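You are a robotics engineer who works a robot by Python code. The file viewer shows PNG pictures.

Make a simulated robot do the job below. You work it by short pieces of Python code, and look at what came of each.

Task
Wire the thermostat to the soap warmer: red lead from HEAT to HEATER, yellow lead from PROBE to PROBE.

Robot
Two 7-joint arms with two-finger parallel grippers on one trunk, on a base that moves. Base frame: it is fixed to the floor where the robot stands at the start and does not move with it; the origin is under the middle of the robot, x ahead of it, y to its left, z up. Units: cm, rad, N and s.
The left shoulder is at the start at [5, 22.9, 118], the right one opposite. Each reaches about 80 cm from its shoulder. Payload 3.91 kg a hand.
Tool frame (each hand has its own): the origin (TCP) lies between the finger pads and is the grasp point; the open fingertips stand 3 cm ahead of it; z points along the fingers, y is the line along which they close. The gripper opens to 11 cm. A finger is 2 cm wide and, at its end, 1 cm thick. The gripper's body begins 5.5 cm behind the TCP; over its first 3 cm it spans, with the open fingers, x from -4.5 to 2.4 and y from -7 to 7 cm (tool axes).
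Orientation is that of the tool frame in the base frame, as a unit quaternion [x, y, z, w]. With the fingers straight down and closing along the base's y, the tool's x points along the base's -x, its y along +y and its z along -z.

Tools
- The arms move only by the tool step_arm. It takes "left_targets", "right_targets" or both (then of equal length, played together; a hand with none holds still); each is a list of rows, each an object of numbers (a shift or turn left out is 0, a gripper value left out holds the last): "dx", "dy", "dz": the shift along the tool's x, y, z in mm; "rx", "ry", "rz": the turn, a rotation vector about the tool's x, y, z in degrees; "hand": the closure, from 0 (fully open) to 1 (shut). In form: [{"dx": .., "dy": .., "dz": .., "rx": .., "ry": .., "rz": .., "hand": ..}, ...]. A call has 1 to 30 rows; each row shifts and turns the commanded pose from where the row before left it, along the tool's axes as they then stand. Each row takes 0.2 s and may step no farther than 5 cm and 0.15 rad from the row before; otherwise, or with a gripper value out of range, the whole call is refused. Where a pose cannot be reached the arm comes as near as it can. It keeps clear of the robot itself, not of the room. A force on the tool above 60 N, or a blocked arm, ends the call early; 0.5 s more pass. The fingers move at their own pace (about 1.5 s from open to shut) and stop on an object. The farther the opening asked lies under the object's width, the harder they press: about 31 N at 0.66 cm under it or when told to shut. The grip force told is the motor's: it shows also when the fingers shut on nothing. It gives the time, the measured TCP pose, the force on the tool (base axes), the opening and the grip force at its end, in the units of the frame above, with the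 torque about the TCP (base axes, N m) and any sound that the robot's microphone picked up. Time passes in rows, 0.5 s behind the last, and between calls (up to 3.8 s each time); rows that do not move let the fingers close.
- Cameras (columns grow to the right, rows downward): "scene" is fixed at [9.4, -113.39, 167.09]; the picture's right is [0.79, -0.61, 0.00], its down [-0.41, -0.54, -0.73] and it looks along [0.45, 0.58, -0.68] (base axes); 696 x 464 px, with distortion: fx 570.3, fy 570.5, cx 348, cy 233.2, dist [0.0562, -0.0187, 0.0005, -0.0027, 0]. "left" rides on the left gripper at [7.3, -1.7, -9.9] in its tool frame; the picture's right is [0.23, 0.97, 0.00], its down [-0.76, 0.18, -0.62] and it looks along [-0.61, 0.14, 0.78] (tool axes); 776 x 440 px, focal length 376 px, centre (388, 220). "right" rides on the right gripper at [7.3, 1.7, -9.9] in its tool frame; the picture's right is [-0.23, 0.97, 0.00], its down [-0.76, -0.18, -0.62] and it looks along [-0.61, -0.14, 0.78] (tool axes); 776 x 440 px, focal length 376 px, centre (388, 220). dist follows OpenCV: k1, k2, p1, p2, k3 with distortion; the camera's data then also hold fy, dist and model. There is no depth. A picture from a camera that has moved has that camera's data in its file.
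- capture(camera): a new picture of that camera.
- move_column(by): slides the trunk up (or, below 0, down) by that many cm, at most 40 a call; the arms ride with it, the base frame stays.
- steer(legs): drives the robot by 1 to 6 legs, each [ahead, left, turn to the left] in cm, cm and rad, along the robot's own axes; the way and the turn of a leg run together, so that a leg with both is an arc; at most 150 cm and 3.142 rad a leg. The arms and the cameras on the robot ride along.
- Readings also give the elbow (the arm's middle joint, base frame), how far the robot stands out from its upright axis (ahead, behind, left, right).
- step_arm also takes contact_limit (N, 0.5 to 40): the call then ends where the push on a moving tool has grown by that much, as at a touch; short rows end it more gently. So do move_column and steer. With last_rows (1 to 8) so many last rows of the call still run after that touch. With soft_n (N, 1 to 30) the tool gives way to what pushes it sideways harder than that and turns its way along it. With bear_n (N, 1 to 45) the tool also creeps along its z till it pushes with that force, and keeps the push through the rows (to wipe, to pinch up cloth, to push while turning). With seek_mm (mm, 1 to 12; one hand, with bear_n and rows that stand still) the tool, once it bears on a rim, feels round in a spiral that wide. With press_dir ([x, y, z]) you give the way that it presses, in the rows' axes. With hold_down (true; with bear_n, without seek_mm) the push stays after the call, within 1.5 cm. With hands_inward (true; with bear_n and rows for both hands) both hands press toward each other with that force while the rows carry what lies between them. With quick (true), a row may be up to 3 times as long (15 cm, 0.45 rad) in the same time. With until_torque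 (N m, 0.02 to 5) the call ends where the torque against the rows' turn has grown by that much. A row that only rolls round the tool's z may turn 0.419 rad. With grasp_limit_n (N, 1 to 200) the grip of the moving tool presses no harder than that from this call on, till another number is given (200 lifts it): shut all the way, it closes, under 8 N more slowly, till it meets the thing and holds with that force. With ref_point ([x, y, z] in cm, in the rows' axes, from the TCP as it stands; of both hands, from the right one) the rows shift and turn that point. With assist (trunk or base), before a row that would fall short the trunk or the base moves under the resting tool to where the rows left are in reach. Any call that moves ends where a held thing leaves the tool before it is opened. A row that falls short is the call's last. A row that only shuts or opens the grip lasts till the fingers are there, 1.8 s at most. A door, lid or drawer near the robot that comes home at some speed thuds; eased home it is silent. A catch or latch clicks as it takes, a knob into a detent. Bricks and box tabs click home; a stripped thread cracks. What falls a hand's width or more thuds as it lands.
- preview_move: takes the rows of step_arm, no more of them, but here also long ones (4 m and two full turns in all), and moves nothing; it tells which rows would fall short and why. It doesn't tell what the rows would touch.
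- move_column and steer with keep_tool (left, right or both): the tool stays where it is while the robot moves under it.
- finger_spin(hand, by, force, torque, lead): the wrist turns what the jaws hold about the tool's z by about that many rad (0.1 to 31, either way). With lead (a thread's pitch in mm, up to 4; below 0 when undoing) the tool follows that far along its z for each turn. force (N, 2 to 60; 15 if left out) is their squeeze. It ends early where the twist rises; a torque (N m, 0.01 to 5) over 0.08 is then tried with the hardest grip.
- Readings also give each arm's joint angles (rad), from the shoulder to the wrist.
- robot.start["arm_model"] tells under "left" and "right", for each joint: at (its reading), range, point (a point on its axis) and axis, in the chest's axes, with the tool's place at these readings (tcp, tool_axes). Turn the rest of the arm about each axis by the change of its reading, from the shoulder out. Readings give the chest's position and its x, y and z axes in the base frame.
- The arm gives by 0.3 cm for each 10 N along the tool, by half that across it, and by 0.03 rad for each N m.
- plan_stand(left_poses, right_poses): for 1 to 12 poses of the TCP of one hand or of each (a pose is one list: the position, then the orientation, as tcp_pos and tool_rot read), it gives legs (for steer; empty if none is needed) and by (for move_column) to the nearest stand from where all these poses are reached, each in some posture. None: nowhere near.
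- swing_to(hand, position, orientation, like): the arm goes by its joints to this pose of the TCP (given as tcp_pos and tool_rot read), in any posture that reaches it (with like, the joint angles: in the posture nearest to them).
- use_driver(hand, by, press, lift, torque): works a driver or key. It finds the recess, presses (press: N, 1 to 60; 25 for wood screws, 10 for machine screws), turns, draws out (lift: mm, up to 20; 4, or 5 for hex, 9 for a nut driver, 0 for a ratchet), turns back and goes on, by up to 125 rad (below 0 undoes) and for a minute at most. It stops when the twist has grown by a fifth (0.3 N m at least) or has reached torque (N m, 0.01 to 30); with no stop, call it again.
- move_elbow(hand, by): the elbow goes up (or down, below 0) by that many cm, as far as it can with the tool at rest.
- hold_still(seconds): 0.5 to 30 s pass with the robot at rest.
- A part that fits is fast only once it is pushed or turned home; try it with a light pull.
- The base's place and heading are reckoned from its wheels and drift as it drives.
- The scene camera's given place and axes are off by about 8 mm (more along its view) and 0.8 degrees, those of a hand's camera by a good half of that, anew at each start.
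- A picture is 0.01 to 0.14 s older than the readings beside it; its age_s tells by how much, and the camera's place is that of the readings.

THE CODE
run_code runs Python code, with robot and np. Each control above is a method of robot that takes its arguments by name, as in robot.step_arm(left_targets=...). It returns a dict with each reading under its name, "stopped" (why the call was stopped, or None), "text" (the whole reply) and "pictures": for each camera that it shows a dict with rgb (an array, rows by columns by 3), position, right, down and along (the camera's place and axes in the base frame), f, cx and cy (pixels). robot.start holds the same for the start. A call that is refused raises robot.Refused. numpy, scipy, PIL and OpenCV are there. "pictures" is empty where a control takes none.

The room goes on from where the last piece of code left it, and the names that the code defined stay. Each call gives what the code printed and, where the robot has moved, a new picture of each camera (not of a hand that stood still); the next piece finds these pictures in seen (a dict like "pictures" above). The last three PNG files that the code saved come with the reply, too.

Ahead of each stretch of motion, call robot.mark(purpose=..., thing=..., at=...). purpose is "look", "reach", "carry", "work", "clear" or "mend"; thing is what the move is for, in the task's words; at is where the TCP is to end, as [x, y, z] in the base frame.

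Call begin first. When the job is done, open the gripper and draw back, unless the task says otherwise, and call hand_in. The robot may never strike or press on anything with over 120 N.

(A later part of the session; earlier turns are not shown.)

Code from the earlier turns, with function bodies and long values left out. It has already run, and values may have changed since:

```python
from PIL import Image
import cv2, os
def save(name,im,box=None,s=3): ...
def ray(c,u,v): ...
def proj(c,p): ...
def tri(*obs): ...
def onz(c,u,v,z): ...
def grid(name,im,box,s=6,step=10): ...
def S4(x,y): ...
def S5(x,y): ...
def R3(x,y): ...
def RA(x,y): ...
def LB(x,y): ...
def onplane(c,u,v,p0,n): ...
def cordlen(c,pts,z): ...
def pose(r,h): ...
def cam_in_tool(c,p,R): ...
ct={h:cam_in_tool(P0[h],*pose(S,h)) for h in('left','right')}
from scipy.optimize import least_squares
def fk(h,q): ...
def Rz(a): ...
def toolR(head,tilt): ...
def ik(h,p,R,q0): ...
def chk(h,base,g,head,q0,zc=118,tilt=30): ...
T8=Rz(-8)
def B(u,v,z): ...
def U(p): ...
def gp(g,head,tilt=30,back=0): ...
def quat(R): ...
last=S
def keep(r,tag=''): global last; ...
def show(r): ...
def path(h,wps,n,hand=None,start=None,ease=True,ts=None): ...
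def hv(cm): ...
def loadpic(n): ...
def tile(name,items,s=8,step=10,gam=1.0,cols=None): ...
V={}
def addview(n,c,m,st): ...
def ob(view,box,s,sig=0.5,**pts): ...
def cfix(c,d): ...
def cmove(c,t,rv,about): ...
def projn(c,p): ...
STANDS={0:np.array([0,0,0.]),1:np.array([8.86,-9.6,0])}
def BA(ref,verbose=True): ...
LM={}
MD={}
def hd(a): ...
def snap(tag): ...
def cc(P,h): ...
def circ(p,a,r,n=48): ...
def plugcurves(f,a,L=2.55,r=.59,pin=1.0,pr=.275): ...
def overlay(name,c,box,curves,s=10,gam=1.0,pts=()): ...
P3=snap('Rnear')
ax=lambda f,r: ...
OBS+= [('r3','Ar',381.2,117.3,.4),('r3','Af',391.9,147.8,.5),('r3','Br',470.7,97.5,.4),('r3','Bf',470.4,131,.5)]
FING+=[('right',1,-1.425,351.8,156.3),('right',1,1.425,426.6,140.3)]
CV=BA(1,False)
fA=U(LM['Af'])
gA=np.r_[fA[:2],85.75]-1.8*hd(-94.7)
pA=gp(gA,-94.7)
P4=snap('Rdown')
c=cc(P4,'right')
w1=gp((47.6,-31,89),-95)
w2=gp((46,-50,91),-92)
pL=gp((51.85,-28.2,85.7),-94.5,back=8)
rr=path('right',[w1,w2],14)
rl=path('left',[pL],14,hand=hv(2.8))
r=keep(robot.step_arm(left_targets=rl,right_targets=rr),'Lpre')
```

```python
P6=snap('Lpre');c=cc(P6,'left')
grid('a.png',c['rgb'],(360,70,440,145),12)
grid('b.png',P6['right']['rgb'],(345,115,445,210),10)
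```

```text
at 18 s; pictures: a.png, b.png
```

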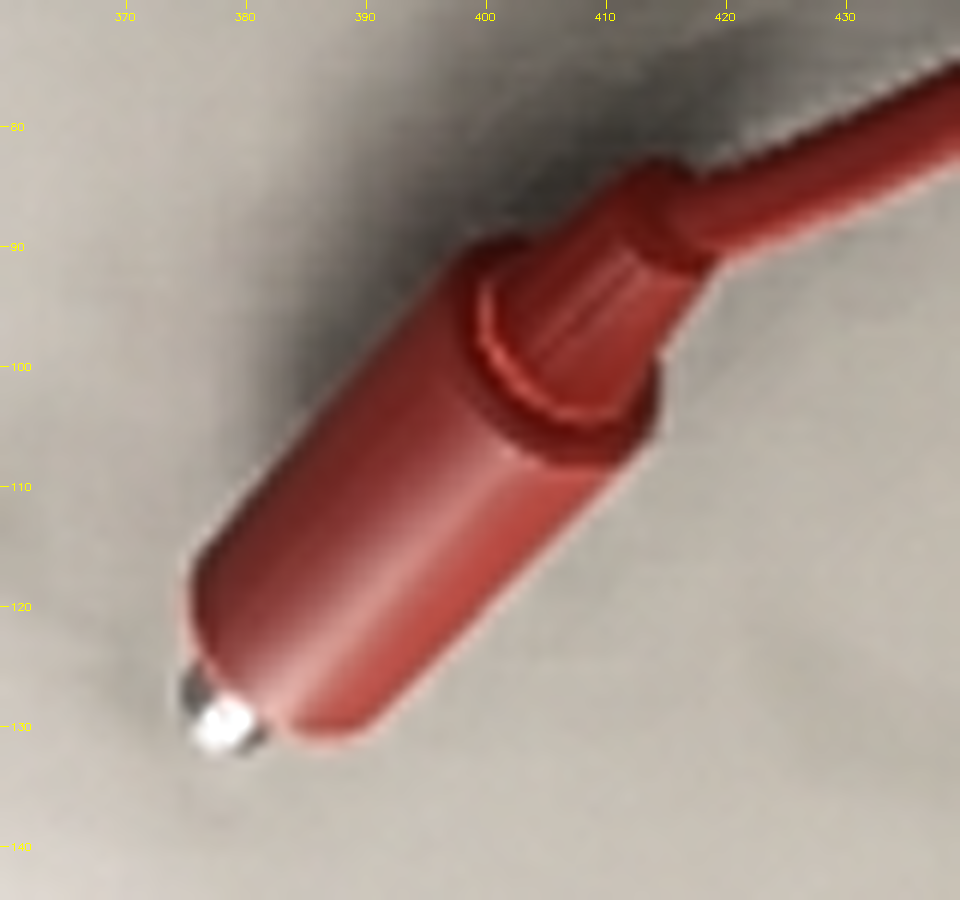

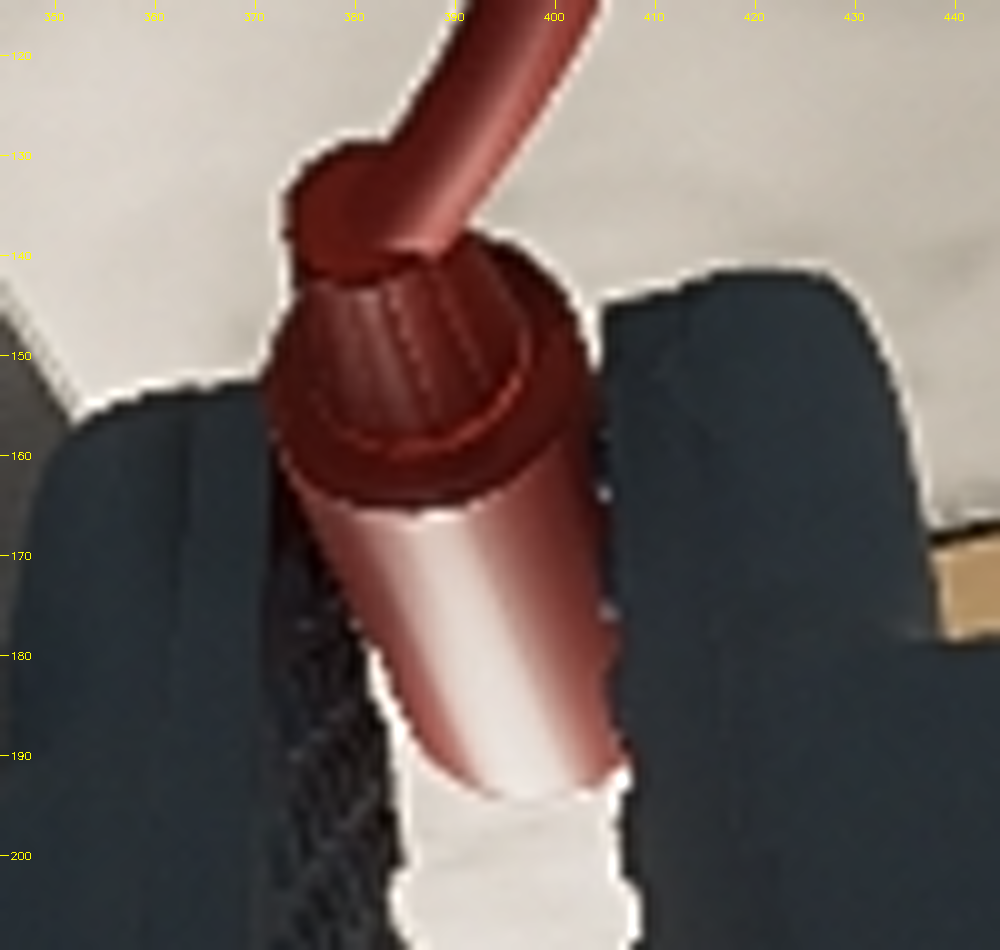

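```python
def px(box,s,pts): return np.array([[box[0]+(x+.5)/s-.5,box[1]+(y+.5)/s-.5] for x,y in pts])
def sdist(poly,pts):
    h=cv2.convexHull((poly*50).astype(np.float32));return np.array([cv2.pointPolygonTest(h,(float(x*50),float(y*50)),True)/50 for x,y in pts])
def plugres(c,f,a,outl,rear,L,r):
    F=projn(c,circ(f,a,r,120));Rr=projn(c,circ(f-L*a,a,r,120))
    return np.r_[sdist(np.r_[F,Rr],outl),sdist(Rr,rear) if len(rear) else []]
def fit_table(c,outl,rear,f0,h0,z,L=2.55,r=.59):
    def f(x): return np.r_[plugres(c,B(x[0],x[1],x[5]),T8@hd(x[2]*10),outl,rear,x[3],x[4]),(x[3]-L)/.1*.3,(x[4]-r)/.02*.3,(x[5]-z)/.03*.3]
    x0=np.array([f0[0],f0[1],h0/10,L,r,z])
    s=least_squares(lambda d:f(x0+d-1),np.ones(6),diff_step=2e-3);x=x0+s.x-1
    print('front',x[[0,1,5]].round(2),'head %.1f L %.2f r %.3f rms %.2f'%(x[2]*10,x[3],x[4],np.sqrt(np.mean(s.fun**2))));return x[[0,1,5]],x[2]*10
bx=(360,70,440,145)
outl=px(bx,12,[(440,275),(350,378),(260,478),(197,555),(189,600),(198,650),(295,733),(335,743),(380,725),(480,615),(570,515),(645,440),(660,395)])
rear=px(bx,12,[(500,237),(462,280),(462,350),(500,425),(580,467),(640,445),(661,395)])
f0=U(onz(c,384,122,85.6))
fB,hB=fit_table(c,outl,rear,f0,-115,85.6)
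overlay('a.png',c,bx,plugcurves(B(*fB),T8@hd(hB)),12)
print('cord',[U(onz(c,u,v,85.2)) for u,v in[(450,72),(490,42),(525,0),(172,0),(230,68)]])
print('display',[U(onz(c,u,v,85.0)) for u,v in[(465,183),(553,0)]],U(LM['dR']),U(LM['dL']))
```

```text
front [ 51.62 -30.07  85.6 ] head -112.3 L 2.54 r 0.578 rms 0.42
cord [array([ 54.42, -25.73,  85.2 ]), array([ 55.69, -23.62,  85.2 ]), array([ 56.29, -21.43,  85.2 ]), array([ 41.49, -24.36,  85.2 ]), array([ 43.01, -28.06,  85.2 ])]
display [array([ 58.56, -36.7 ,  85.  ]), array([ 57.41, -21.37,  85.  ])] [ 58.64 -36.25  86.83] [ 57.01 -13.85  86.69]
at 18 s; pictures: a.png
```

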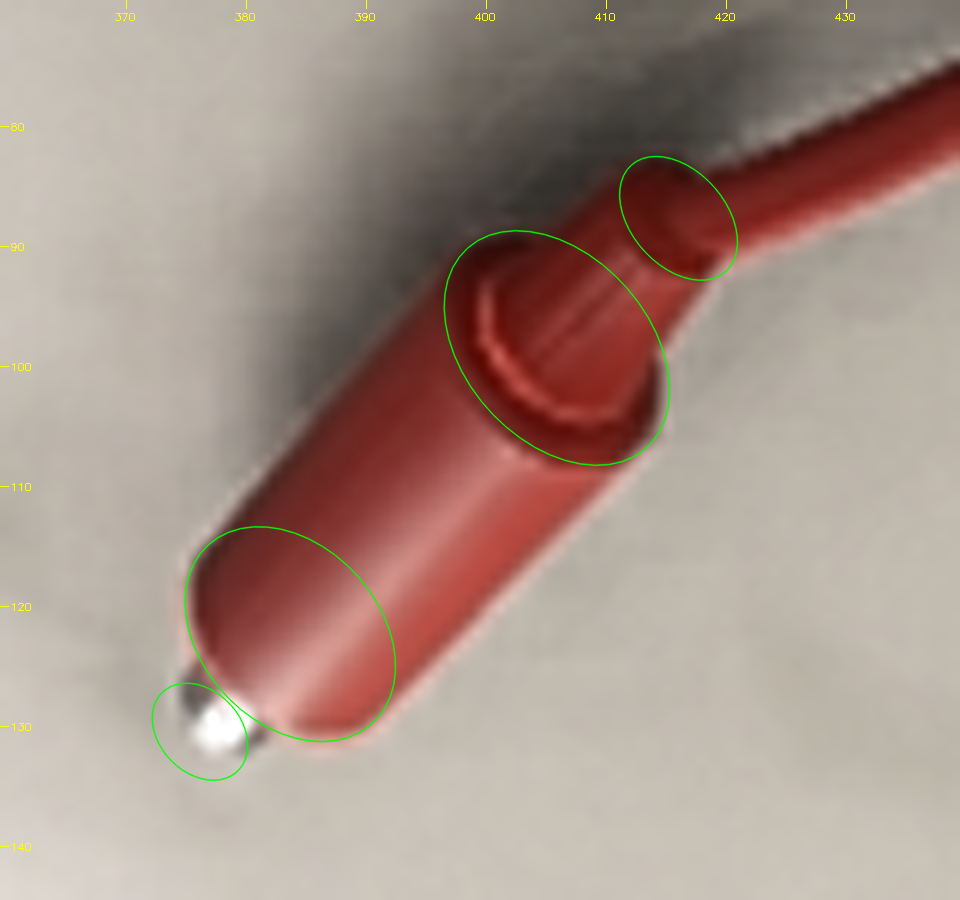

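```python
gB=np.r_[fB[:2],85.7]-1.8*hd(hB)
pB=gp(gB,hB);p1=gp(gB,hB,back=2)
robot.mark(purpose='reach',thing='red lead',at=list(pB[0]))
r=keep(robot.step_arm(left_targets=path('left',[p1],6)),'Lnear');show(r)
cp=robot.capture(camera='left');print(cp.keys());c=cfix(cp['pictures']['left'],MD['left'])
overlay('a.png',c,(340,90,460,200),plugcurves(B(*fB),T8@hd(hB)),9)
```

```text
stopped None t 20.2 base [8.86, -9.6, -0.135] chest [8.75, -9.42, 118.05]
left G [ 52.41 -27.63  87.16] head -112.3 tilt 30.1 roll -0.2 F [ 1.1  0.  -0.3] open 2.85 0.1 q [ 1.29 -0.12 -1.58  1.09  1.71 -1.1  -0.86]
right G [ 46.19 -50.08  91.26] head -91.8 tilt 30.3 roll 0.4 F [-0.4 -0.2 -0.2] open 1.1 31.0 q [ 1.86  1.25 -2.19  2.12 -2.    1.66 -0.63]
dict_keys(['stopped', 'text', 'taken', 'pictures'])
at 20 s; pictures: scene, left, a.png
```

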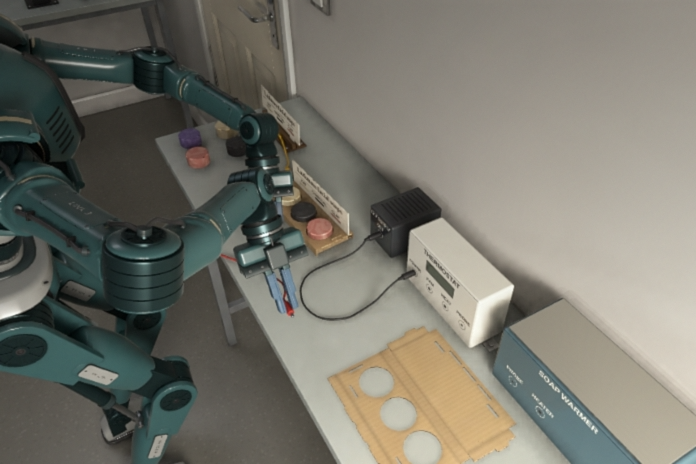

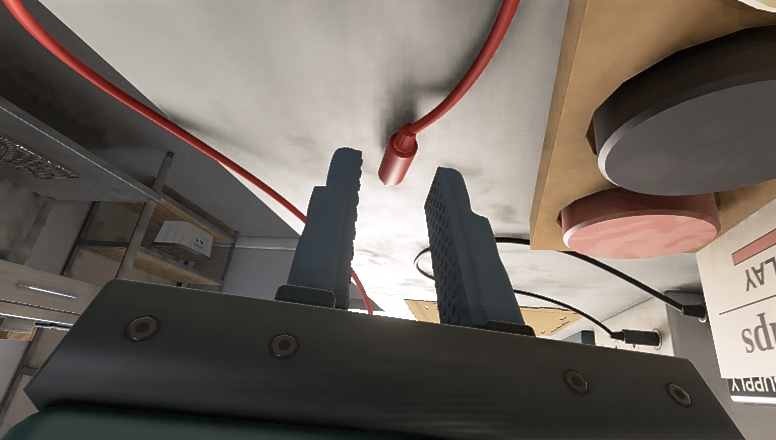

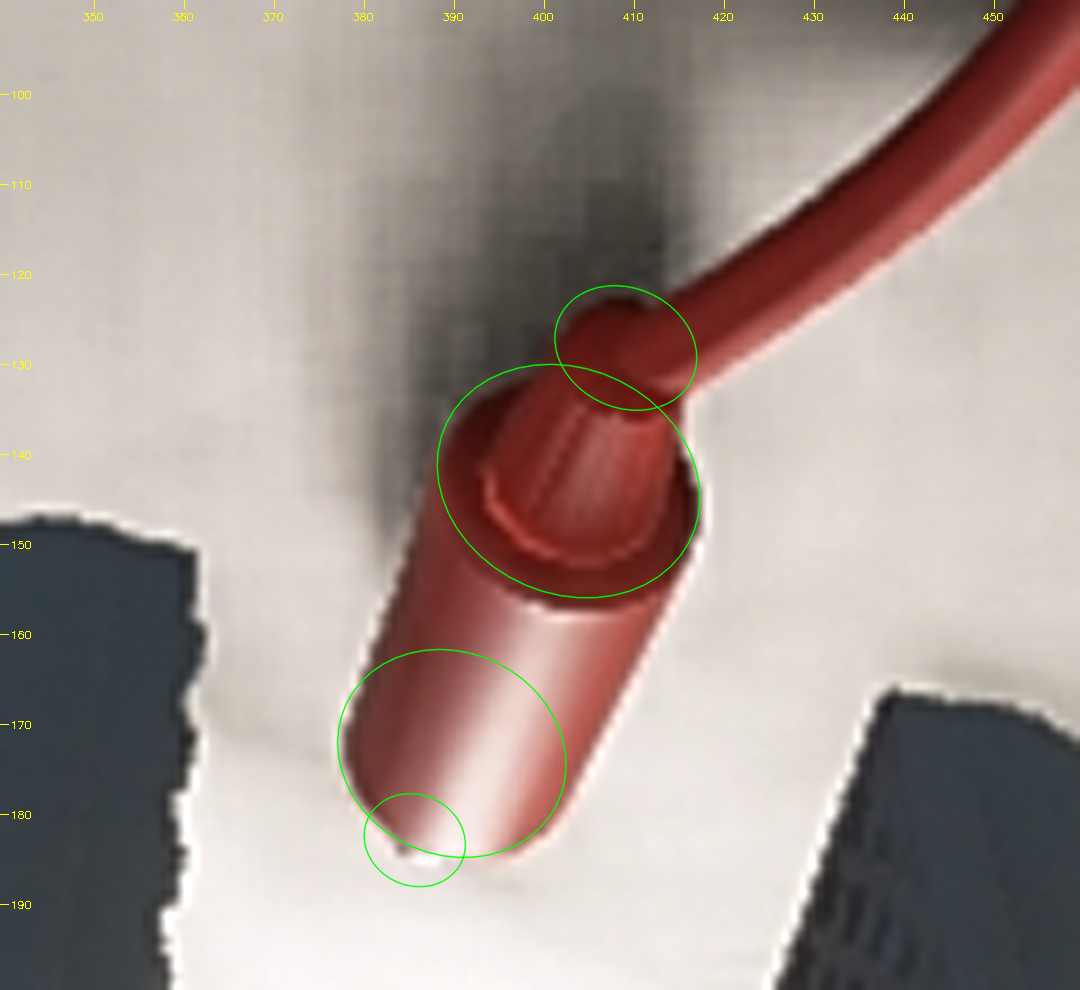

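```python
P7=snap('Lnear')
pB=gp(gB+[0,0,.03],hB)
robot.mark(purpose='reach',thing='red lead',at=list(pB[0]))
r=keep(robot.step_arm(left_targets=path('left',[pB],4),contact_limit=4),'Ldown');show(r);print(gB)
if r['stopped'] is None:
    r=keep(robot.step_arm(left_targets=[{'hand':1.0}]),'Lshut');show(r)
```

```text
stopped None t 21.5 base [8.86, -9.6, -0.135] chest [8.75, -9.43, 118.05]
left G [ 52.38 -28.38  85.72] head -112.3 tilt 29.7 roll 0.3 F [-0.3 -0.6  0.4] open 2.85 0.0 q [ 1.27 -0.15 -1.59  1.04  1.69 -1.08 -0.87]
right G [ 46.19 -50.08  91.26] head -91.8 tilt 30.3 roll 0.4 F [ 0.9  0.2 -0.6] open 1.1 31.5 q [ 1.86  1.25 -2.19  2.12 -2.    1.66 -0.63]
[ 52.30106011 -28.40432304  85.7       ]
stopped None t 22.2 base [8.86, -9.6, -0.135] chest [8.75, -9.43, 118.05]
left G [ 52.38 -28.39  85.72] head -112.3 tilt 29.7 roll 0.3 F [-0.6 -0.4  0. ] open 1.05 31.0 q [ 1.27 -0.15 -1.59  1.04  1.69 -1.08 -0.87]
right G [ 46.2  -50.09  91.26] head -91.8 tilt 30.3 roll 0.4 F [ 0.5 -0.   0.3] open 1.1 30.5 q [ 1.86  1.25 -2.19  2.12 -2.    1.66 -0.63]
at 22 s; pictures: scene, left
```

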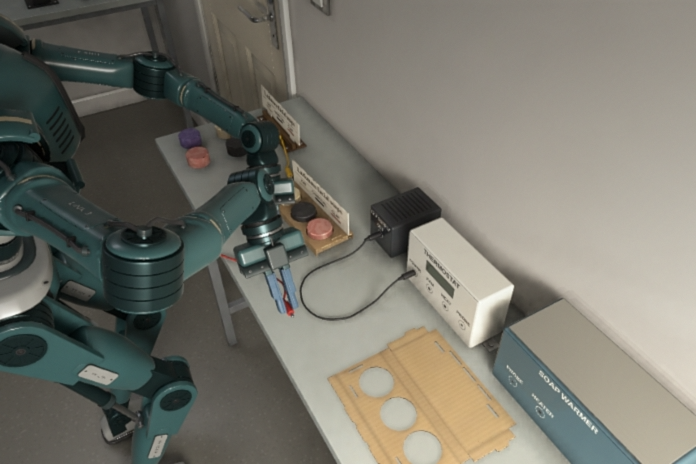

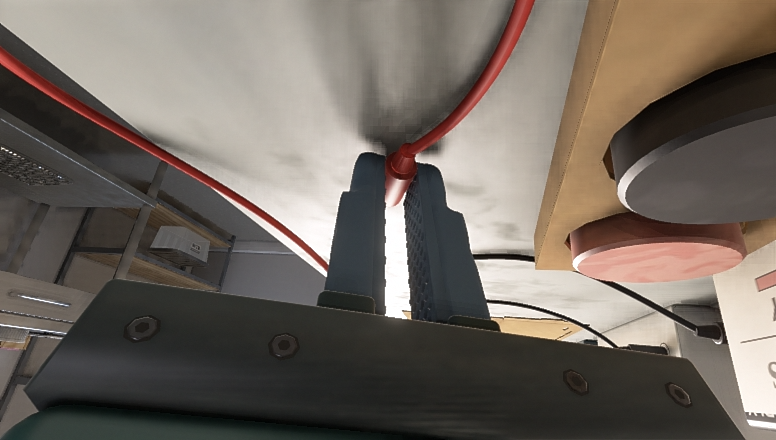

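```python
P8=snap('Lshut');c=cc(P8,'left')
overlay('a.png',c,(350,120,450,220),plugcurves(B(*fB),T8@hd(hB)),10,gam=.7)
grid('b.png',(255*(c['rgb']/255.)**.7).astype(np.uint8),(350,120,450,220),10)
```

```text
at 22 s; pictures: a.png, b.png
```

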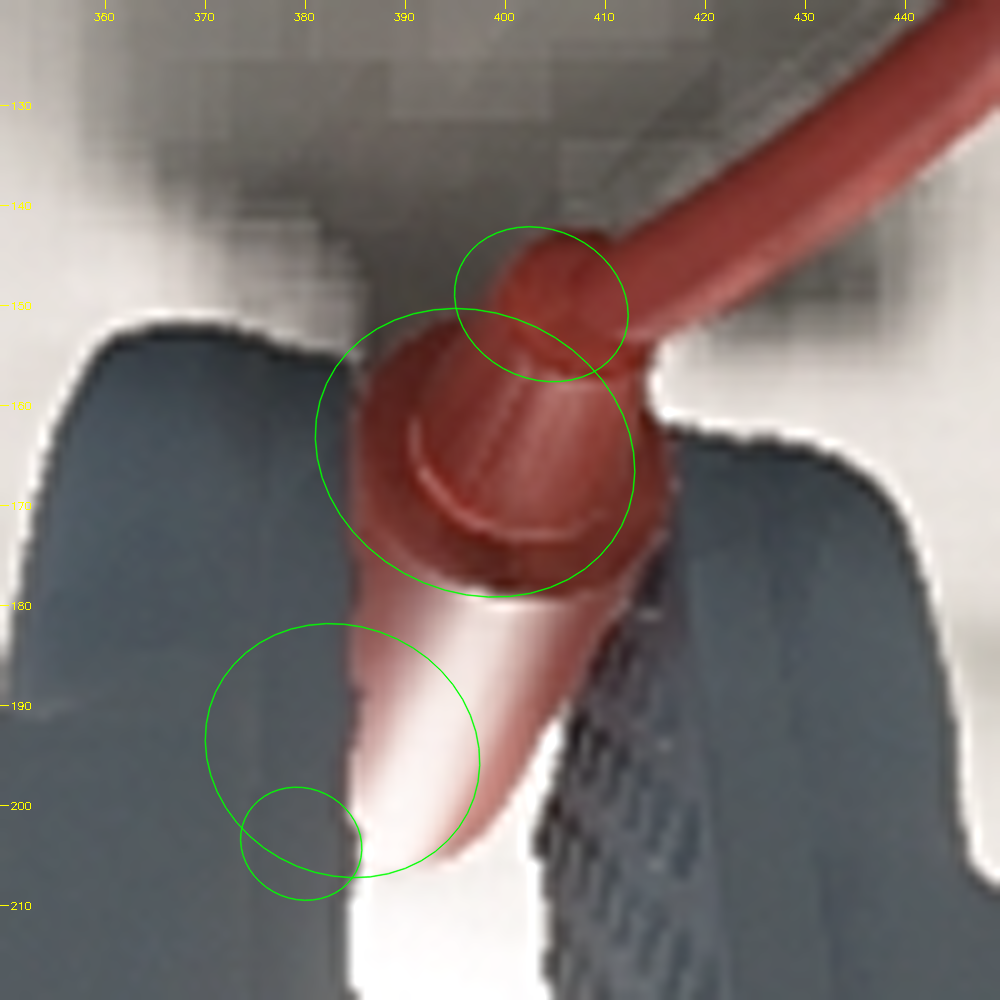

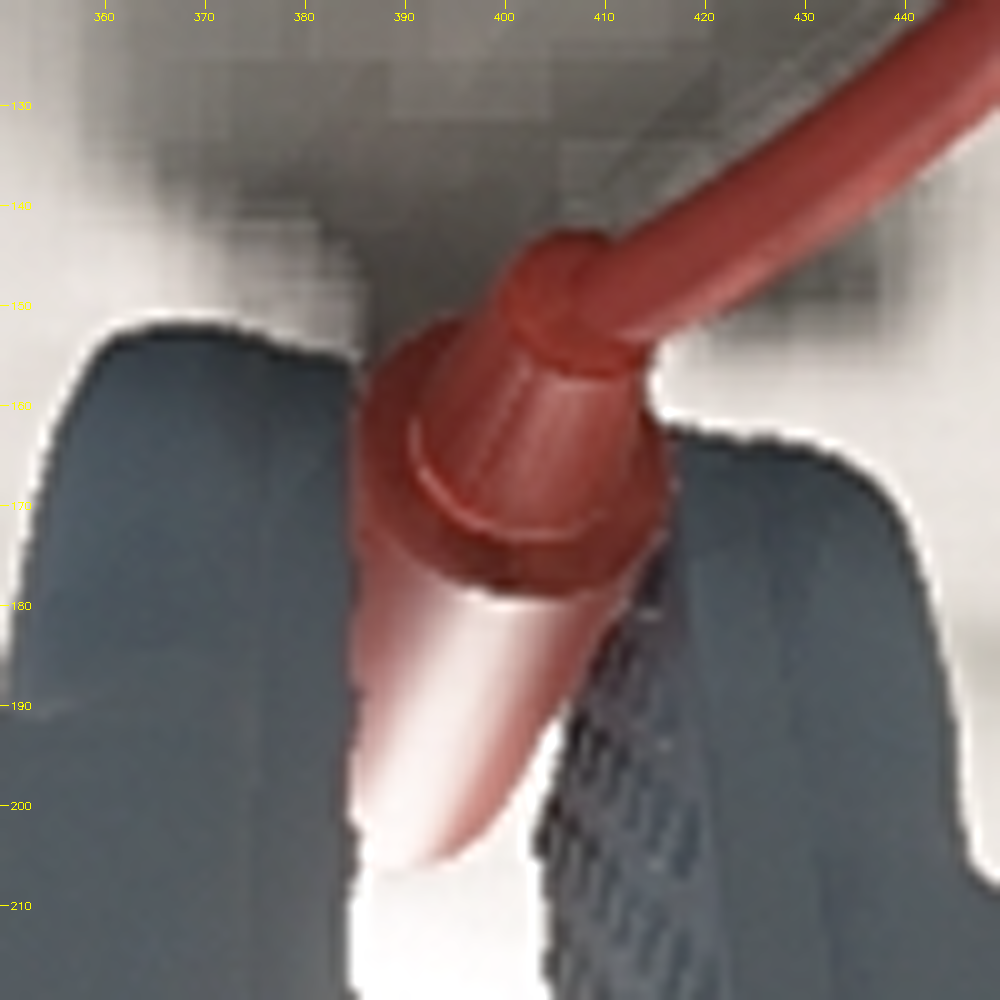

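```python
wl=[gp((51.8,-27.5,91),-105),gp((54,-11,113),0)]
wr=[gp((46.6,-49.5,95),-86),gp((54,-35,113),0)]
rl=path('left',wl,20,ts=[.13,1]);rr=path('right',wr,20,ts=[.13,1])
pv=robot.preview_move(left_targets=rl,right_targets=rr);print(pv['text'])
if 'every row' in pv['text']:
    robot.mark(purpose='carry',thing='red lead',at=list(wl[-1][0]))
    r=keep(robot.step_arm(left_targets=rl,right_targets=rr),'lift');show(r)
```

```text
every row is in reach
stopped None t 26.7 base [8.86, -9.6, -0.135] chest [8.76, -9.43, 118.1]
left G [ 53.99 -11.02 113.07] head 0.0 tilt 29.9 roll -0.0 F [ 0.6 -0.3  0.1] open 1.05 30.8 q [ 1.98  0.2  -1.53  1.8   1.47 -1.61  1.59]
right G [ 54.11 -34.97 113.04] head -0.2 tilt 29.7 roll 0.3 F [0.2 1.  0. ] open 1.11 30.8 q [ 2.24  1.17 -1.82  2.16 -1.58  1.45 -2.15]
at 27 s; pictures: scene, right, left
```

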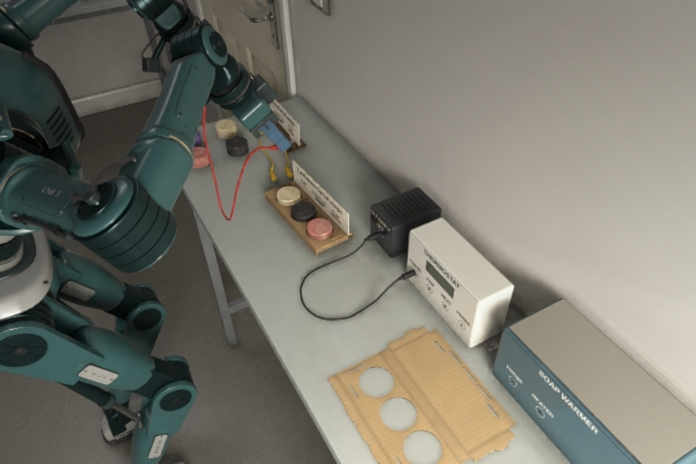

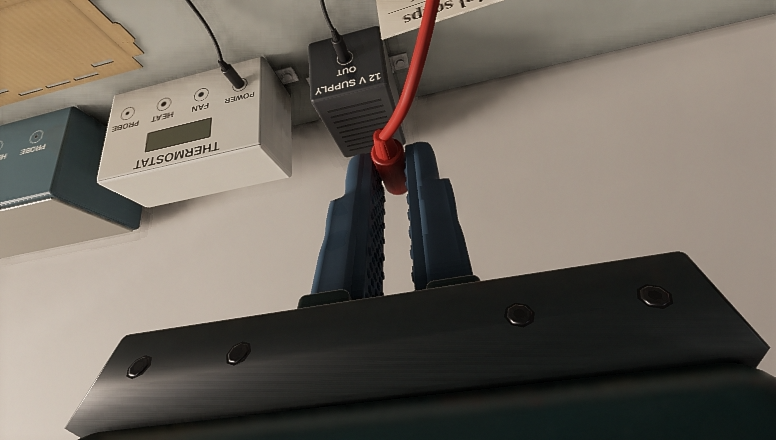

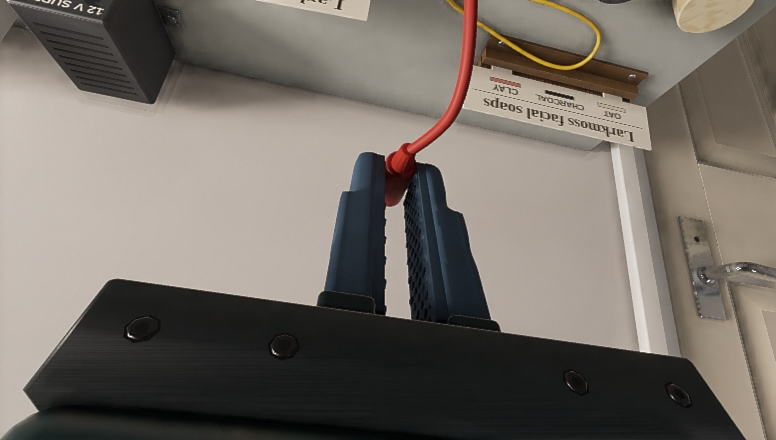

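```python
P9=snap('lift')
ev=T8@np.array([0,1.,0])
print('loop bottom',U(onplane(CV['s'],228,219,B(0,-23,0),ev)))
robot.mark(purpose='carry',thing='red lead',at=list(gp((54,-62,113),0)[0]))
r=keep(robot.steer(legs=[[0,-51,0]]),'stand2');show(r);print(r['stands out'])
```

```text
loop bottom [ 45.55 -23.    90.81]
stopped None t 31.4 base [1.67, -59.92, -0.139] chest [1.6, -59.97, 117.96]
left G [ 54.   -62.17 113.04] head -0.2 tilt 29.6 roll 0.0 F [ 0.3 -0.5 -0.5] open 1.05 30.8 q [ 1.98  0.2  -1.53  1.8   1.47 -1.61  1.59]
right G [ 53.99 -86.23 113.02] head -0.6 tilt 29.6 roll 0.3 F [ 0.  -0.3 -0.4] open 1.11 31.0 q [ 2.24  1.17 -1.82  2.16 -1.58  1.45 -2.15]
[45.6, 29.5, 31.7, 57.3]
at 31 s; pictures: scene, right, left
```

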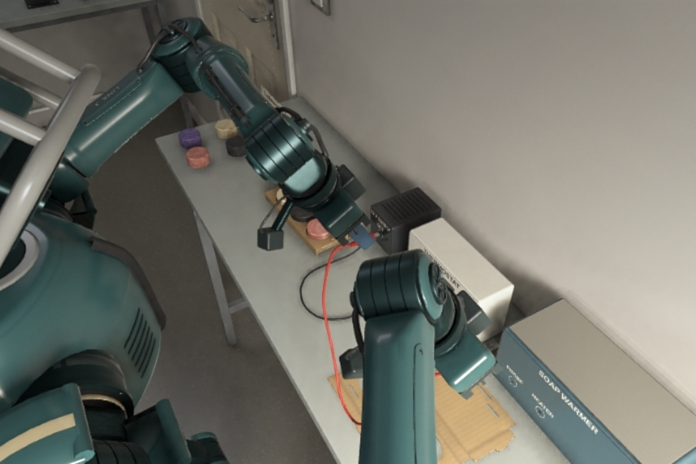

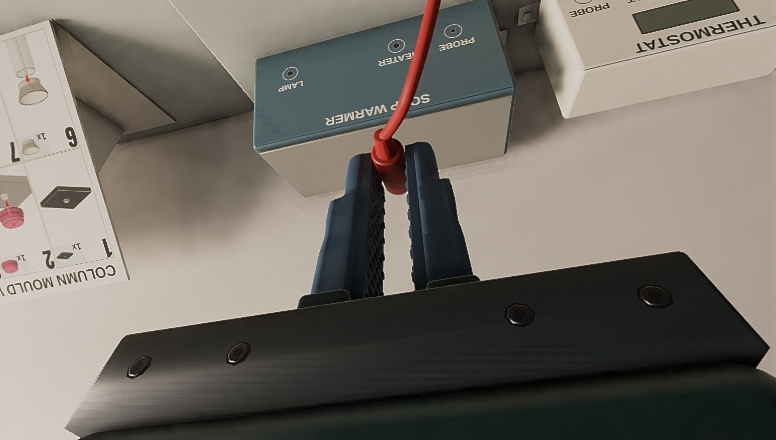

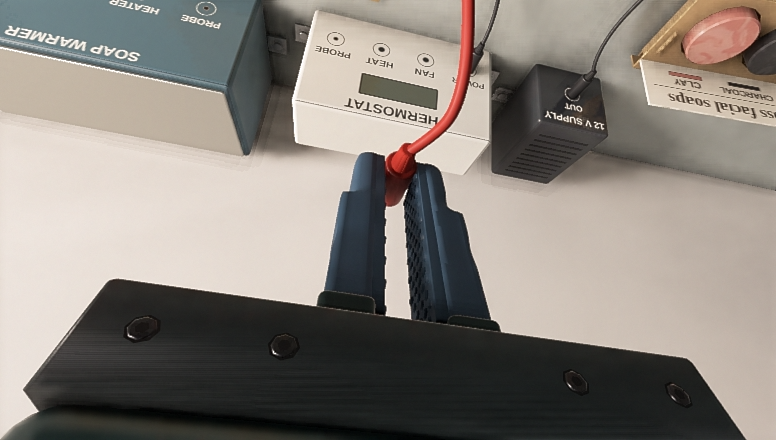

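```python
P10=snap('stand2')
tile('a.png',[(P10['left']['rgb'],(310,20,450,120)),(P10['left']['rgb'],(180,0,240,40))],8)
tile('b.png',[(P10['right']['rgb'],(370,15,480,70)),(P10['right']['rgb'],(265,55,315,100))],8)
tile('c.png',[(P9['right']['rgb'],(110,80,225,160)),(P9['right']['rgb'],(0,120,60,170))],8)
```

```text
at 31 s; pictures: b.png, c.png
```

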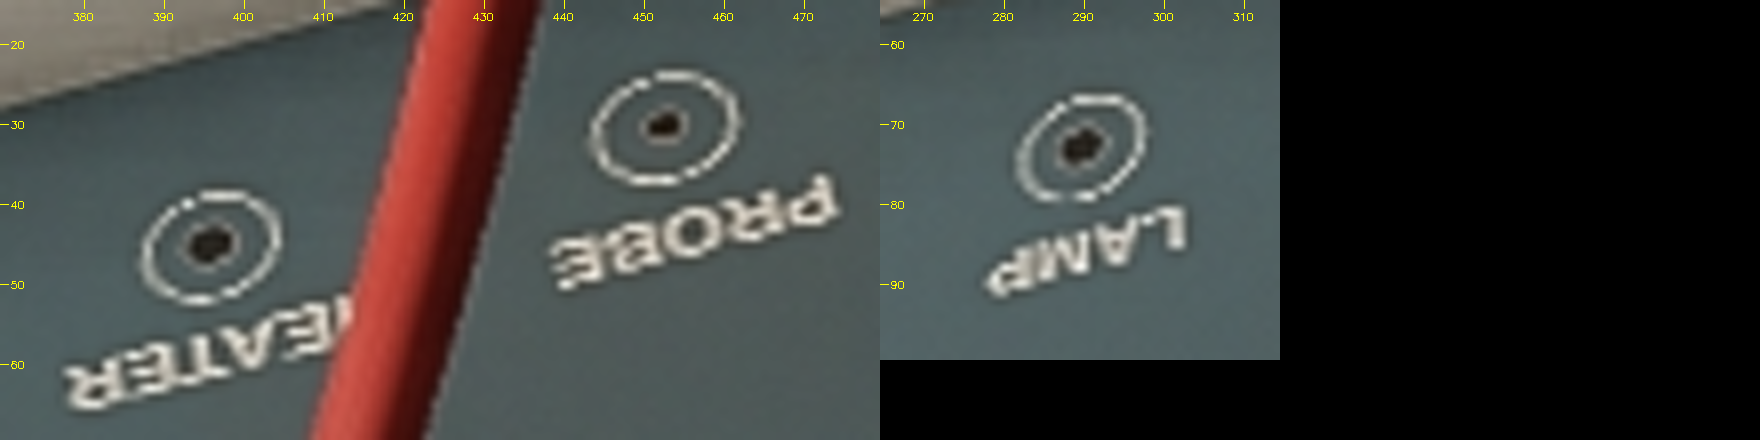

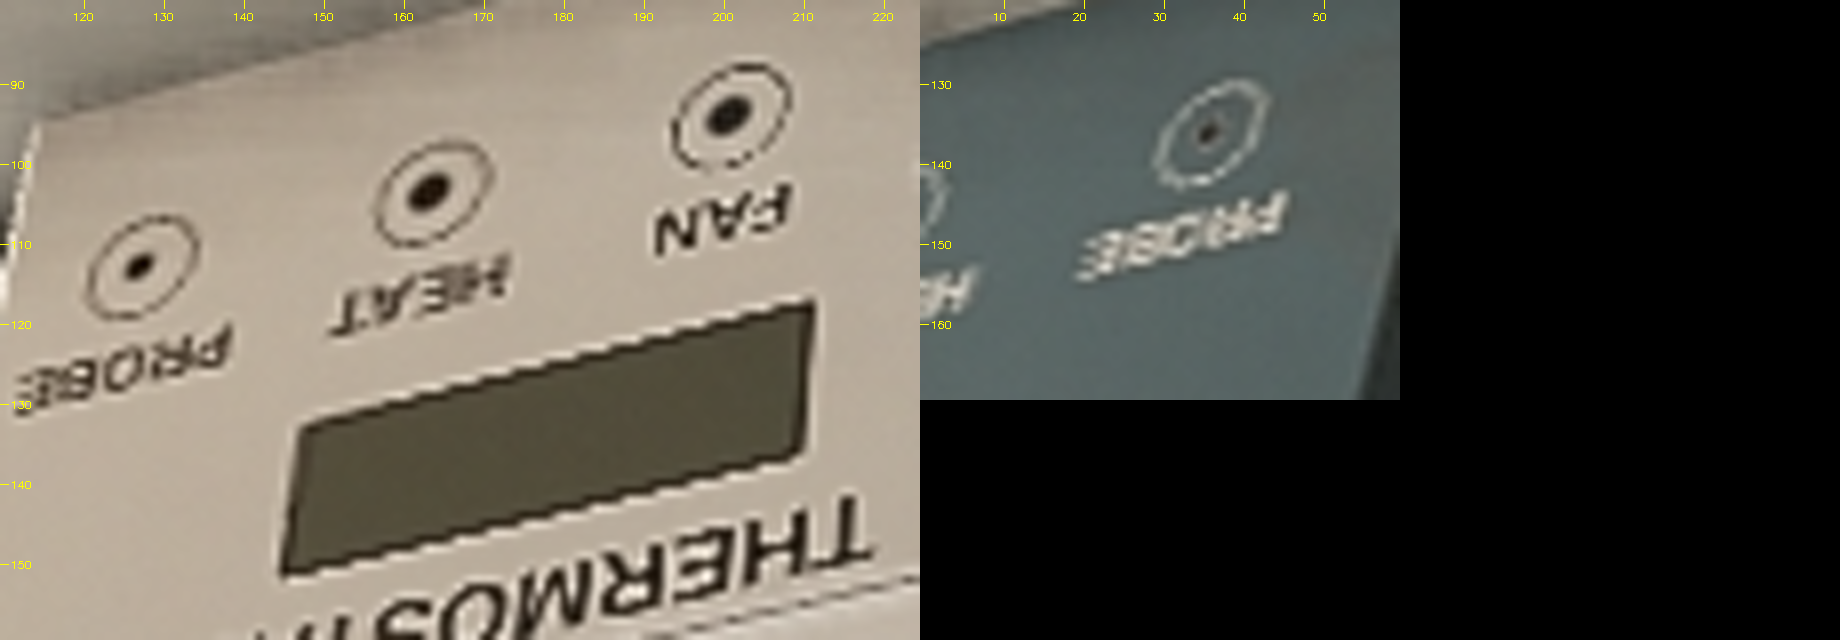

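View /workdir/runs/start0/a.png

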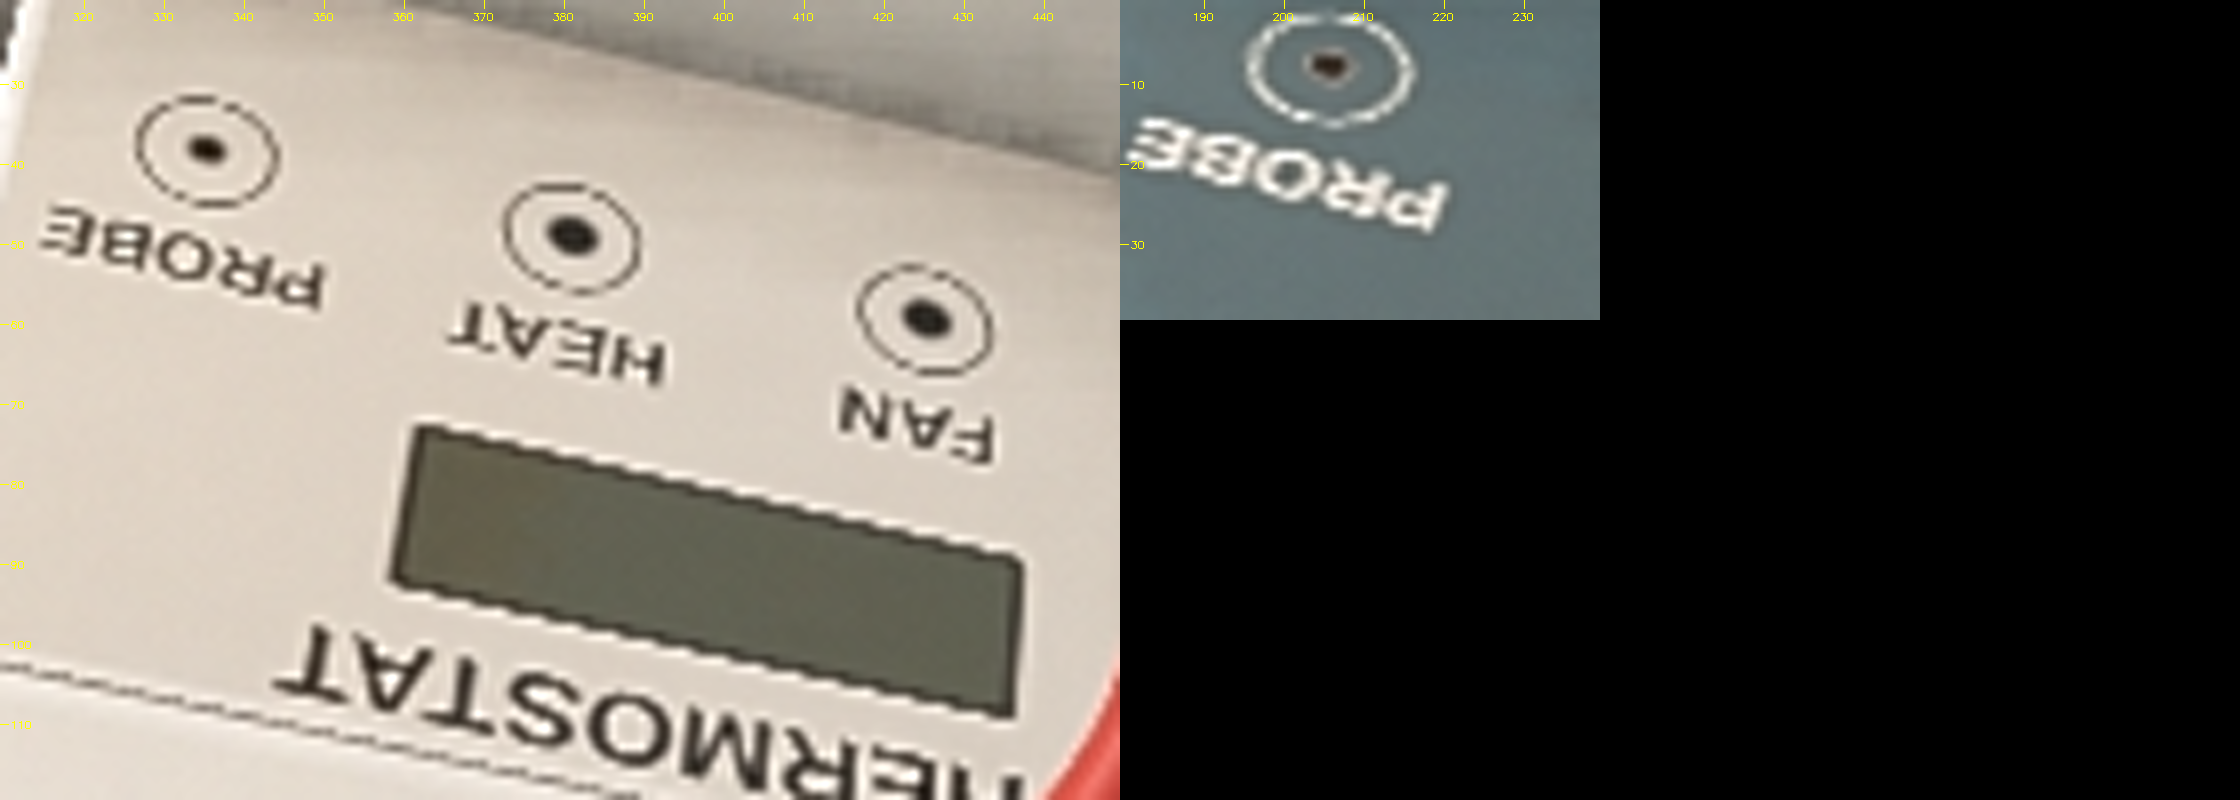

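```python
def tile(name,items,s=8,step=10,gam=1.0,cols=None):
    ims=[]
    for im,box in items:
        im=(255*(im/255.)**gam).astype(np.uint8)
        grid(name,im,box,s,step);ims.append(np.array(Image.open(name)))
    cols=cols or len(ims);H=max(i.shape[0] for i in ims);W=max(i.shape[1] for i in ims)
    out=np.zeros((H*((len(ims)+cols-1)//cols),W*cols,3),np.uint8)
    for k,i in enumerate(ims): out[k//cols*H:k//cols*H+i.shape[0],k%cols*W:k%cols*W+i.shape[1]]=i
    Image.fromarray(out).save(name)
TC={m:-np.array([ct[m][k]@ct[m]['position'] for k in('right','down','along')]) for m in ct};TC['scene']=np.zeros(3)
def BA(ref,verbose=True):
    names=sorted({o[1] for o in OBS if sum(p[1]==o[1] for p in OBS)>1})
    X0=np.array([LM[n] if n in LM else tri(*[(V[o[0]][0],o[2],o[3]) for o in OBS if o[1]==n])[0] for n in names])
    vs=list(V);sts=[s for s in STANDS if s!=ref];ms=['left','right','scene']
    idx={v:np.array([(names.index(o[1]),o[2],o[3],o[4]) for o in OBS if o[0]==v and o[1] in names]) for v in vs}
    def unpack(x):
        D=dict(zip(ms,x[:18].reshape(3,6)));fw,fz=x[18:20];k=20
        so=dict(zip(sts,x[k:k+3*len(sts)].reshape(-1,3)));k+=3*len(sts)
        vo=dict(zip(vs,x[k:k+6*len(vs)].reshape(-1,6)));k+=6*len(vs)
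        return D,fw,fz,so,vo,x[k:].reshape(-1,3)
    def cam(v,D,so,vo):
        c,m,st=V[v];e=vo[v].copy();e[:3]-=np.cross(e[3:],TC[m]);c=cfix(c,D[m]+e)
        st=0 if st is None else st
        if st in so: c=cmove(c,np.r_[so[st][:2],0],[0,0,so[st][2]],STANDS[st])
        return c
    def f(x):
        D,fw,fz,so,vo,X=unpack(x);res=[]
        for v in vs:
            a=idx[v]
            if len(a): res.append(((projn(cam(v,D,so,vo),X[a[:,0].astype(int)])-a[:,1:3])/a[:,3:4]).ravel())
        cm={m:cfix(ct[m],D[m]) for m in ct}
        for m,sx,y,u,v in FING: res.append((projn(cm[m],np.array([sx*fw,y,fz]))[0]-[u,v])/.6)
        for m in ms: res.append(D[m]/(np.r_[[.5]*2,.9,[.01]*3] if m=='scene' else np.r_[[.3]*3,[.006]*3]))
        res.append([(fw-.95)/.1,(fz-3)/.05])
        for s in so: res.append(so[s]/[1.5,1.5,.02])
        for v in vo: res.append(vo[v]/np.r_[[.08]*3,[.004]*3])
        zs=[X[names.index(k),2] for k in('FAN','HEAT','TPROBE','WPROBE','HEATER')];res.append((np.array(zs)-np.mean(zs))/.02)
        return np.concatenate(res)
    x0=np.r_[np.concatenate([MD[m] for m in ms]),.95,3,np.zeros(3*len(sts)+6*len(vs)),X0.ravel()]
    r=least_squares(f,x0,loss='soft_l1',f_scale=2,x_scale='jac',max_nfev=12)
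    D,fw,fz,so,vo,X=unpack(r.x)
    LM.update(dict(zip(names,X)));MD.update(D)
    if verbose:
        print('rms',np.sqrt(np.mean(r.fun**2)).round(2),'fw,fz',round(fw,2),round(fz,2),{s:so[s].round(3) for s in so})
        for m in ms: print(m,D[m][:3].round(2),np.degrees(D[m][3:]).round(2))
        for v in vs:
            a=idx[v]
            if len(a):
                e=np.linalg.norm(projn(cam(v,D,so,vo),X[a[:,0].astype(int)])-a[:,1:3],axis=1)
                print(v,e.mean().round(2),[(names[int(i)],round(float(k),1)) for i,k in zip(a[:,0],e) if k>1.3],vo[v][:3].round(2),np.degrees(vo[v][3:]).round(2))
    return {v:cam(v,D,so,vo) for v in vs}
def hole(im,u,v,w=4):
    g=im.astype(float).mean(2);u0,v0=int(round(u)),int(round(v));ys=slice(max(v0-w,0),v0+w+1);xs=slice(u0-w,u0+w+1)
    a=g[ys,xs];bg=np.percentile(a,70);wt=np.clip((bg-a)/(bg-a.min())-.25,0,.5)
    yy,xx=np.mgrid[ys,xs];return float((wt*xx).sum()/wt.sum()),float((wt*yy).sum()/wt.sum())
def obh(view,w=4,**pts):
    for k,(u,v) in pts.items():
        uu,vv=hole(V[view][0]['rgb'],u,v,w);OBS.append((view,k,uu,vv,.25));print(view,k,round(uu,2),round(vv,2))
STANDS[2]=np.array([1.67,-59.92,0])
addview('r9',P9['right'],'right',1);addview('r10',P10['right'],'right',2);addview('l10',P10['left'],'left',2)
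obh('r9',TPROBE=(127,112.7),HEAT=(163.3,103.4),FAN=(200.7,94),WPROBE=(35.5,136))
ob('r9',(110,80),8,.5,lcd1=(816,298),lcd2=(299,427),lcd3=(279,581),lcd4=(804,458))
obh('r10',HEATER=(396,45),WPROBE=(452.5,30),LAMP=(289.7,72.7))
ob('r0',(0,120),3,.5,LAMP=(44,576))
obh('l10',TPROBE=(335.5,38),HEAT=(381,49),FAN=(425.4,59.3),WPROBE=(205.8,7.7))
ob('l10',(310,20),8,.5,lcd1=(1026,558),lcd2=(415,422),lcd3=(388,583),lcd4=(1015,720))
ob('s',(250,140),5,.7,lcd4=(884,598),lcd3=(1022,745))
import time;t=time.time();CV=BA(2);print(time.time()-t)
for k in('FAN','HEAT','TPROBE','WPROBE','HEATER','LAMP','lcd1','lcd2','lcd3','lcd4','Af','c1'): print(k,U(LM[k]))
```

```text
r9 TPROBE 126.83 112.81
r9 HEAT 162.95 103.32
r9 FAN 200.6 93.9
r9 WPROBE 35.46 136.2
r10 HEATER 395.9 45.21
r10 WPROBE 452.52 30.29
r10 LAMP 289.75 72.81
l10 TPROBE 335.49 38.08
l10 HEAT 381.12 49.01
l10 FAN 425.47 59.28
l10 WPROBE 205.63 7.62
rms 0.87 fw,fz 0.95 2.98 {0: array([ 0.021, -0.058, -0.   ]), 1: array([-0.002, -0.002, -0.   ])}
left [-0.22 -0.52 -0.06] [ 0.44 -0.03  0.33]
right [-0.26 -0.13 -0.33] [ 0.06  0.05 -0.23]
scene [-0.42  0.02 -0.33] [-0.09 -0.4   0.39]
s 0.41 [('lcd3', 1.4)] [ 0.02  0.   -0.03] [-0.    0.01 -0.01]
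r0 0.52 [('LAMP', 5.2)] [-0.06  0.02  0.02] [-0.02 -0.03 -0.02]
l0 0.67 [('YAr', 1.5)] [-0.03  0.01  0.03] [-0.01 -0.01 -0.08]
r1 0.23 [] [-0.01  0.01  0.  ] [-0.02 -0.01  0.02]
l1 0.47 [] [-0.01  0.02  0.04] [-0.04 -0.01 -0.08]
r2 0.43 [('pink', 1.6)] [-0.06 -0.   -0.01] [-0.   -0.02 -0.03]
l2 0.27 [] [ 0.   -0.03 -0.04] [ 0.11 -0.01  0.04]
r3 0.15 [] [ 0.01  0.02 -0.  ] [-0.08  0.03  0.08]
r9 0.24 [] [-0.   -0.05 -0.02] [ 0.12 -0.02  0.04]
r10 0.3 [] [ 0.23 -0.08 -0.22] [0.23 0.8  0.13]
l10 0.28 [] [ 0.19  0.1  -0.02] [-0.25  0.66  0.28]
1.7946324348449707
FAN [ 71.06 -57.41  88.88]
HEAT [ 71.07 -62.19  88.88]
TPROBE [ 71.1  -66.96  88.87]
WPROBE [ 71.19 -79.73  88.86]
HEATER [ 71.24 -85.75  88.87]
LAMP [ 72.12 -98.05  88.05]
lcd1 [ 71.1  -55.82  92.45]
lcd2 [ 71.13 -63.79  92.47]
lcd3 [ 71.32 -63.84  94.85]
lcd4 [ 71.24 -55.86  94.91]
Af [ 47.86 -29.67  85.64]
c1 [ 47.18 -62.54  85.14]
at 31 s; pictures: none, as the robot has not moved
```

```python
import types
def GN(f,x0,it=8,fs=2.0):
    x=x0.copy()
    for k in range(it):
        r=f(x);J=np.empty((len(r),len(x)))
        for i in range(len(x)):
            d=x.copy();d[i]+=1e-5;J[:,i]=(f(d)-r)/1e-5
        w=(1+(r/fs)**2)**-.25
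        dx=np.linalg.lstsq(J*w[:,None],-r*w,rcond=None)[0];x+=dx
        if np.abs(dx).max()<3e-3: break
    return types.SimpleNamespace(x=x,fun=f(x),J=J)
_ls=least_squares
def BA2(ref,verbose=True):
    global least_squares
    least_squares=lambda f,x0,**k:GN(f,x0)
    try: return BA(ref,verbose)
    finally: least_squares=_ls
CV=BA2(2)
for k in('FAN','HEAT','TPROBE','WPROBE','HEATER','LAMP','lcd1','lcd2','lcd3','lcd4','Af','c1'): print(k,U(LM[k]))
```

```text
rms 0.55 fw,fz 0.95 2.99 {0: array([ 0.146, -0.692, -0.002]), 1: array([ 0.048, -0.533, -0.002])}
left [-0.23 -0.54 -0.05] [ 0.37 -0.03  0.38]
right [-0.26 -0.11 -0.33] [ 0.12  0.07 -0.26]
scene [-0.34 -0.08 -0.34] [-0.11 -0.39  0.31]
s 0.3 [] [-0.01 -0.   -0.  ] [-0.02 -0.06  0.05]
r0 0.28 [] [-0.    0.01 -0.03] [-0.04 -0.02 -0.05]
l0 0.58 [('YAr', 1.6)] [-0.01  0.    0.03] [ 0.07  0.13 -0.13]
r1 0.21 [] [-0.04  0.03  0.01] [-0.1  -0.05  0.02]
l1 0.48 [] [-0.02 -0.02  0.04] [-0.07 -0.04 -0.14]
r2 0.4 [('pink', 1.5)] [-0.06  0.02 -0.01] [-0.01  0.03  0.01]
l2 0.23 [] [ 0.02 -0.03 -0.03] [0.27 0.   0.16]
r3 0.12 [] [ 0.03  0.05 -0.03] [-0.04  0.01  0.06]
r9 0.13 [] [-0.01 -0.04 -0.  ] [ 0.07 -0.04  0.04]
r10 0.01 [] [ 0.01 -0.03 -0.02] [0.18 0.05 0.04]
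l10 0.11 [] [-0.03  0.03  0.01] [-0.08 -0.03 -0.11]
FAN [ 71.14 -58.08  88.84]
HEAT [ 71.15 -62.86  88.84]
TPROBE [ 71.17 -67.64  88.84]
WPROBE [ 71.23 -80.41  88.84]
HEATER [ 71.26 -86.36  88.84]
LAMP [ 71.22 -98.25  88.91]
lcd1 [ 71.19 -56.49  92.41]
lcd2 [ 71.19 -64.45  92.46]
lcd3 [ 71.21 -64.42  94.98]
lcd4 [ 71.18 -56.48  95.  ]
Af [ 47.95 -30.31  85.63]
c1 [ 47.25 -63.2   85.11]
at 31 s; pictures: none, as the robot has not moved
```

```python
tile('a.png',[(P9['right']['rgb'],(360,120,420,205)),(P9['left']['rgb'],(370,133,430,218))],12,gam=.6)
```

```text
at 31 s; pictures: a.png
```

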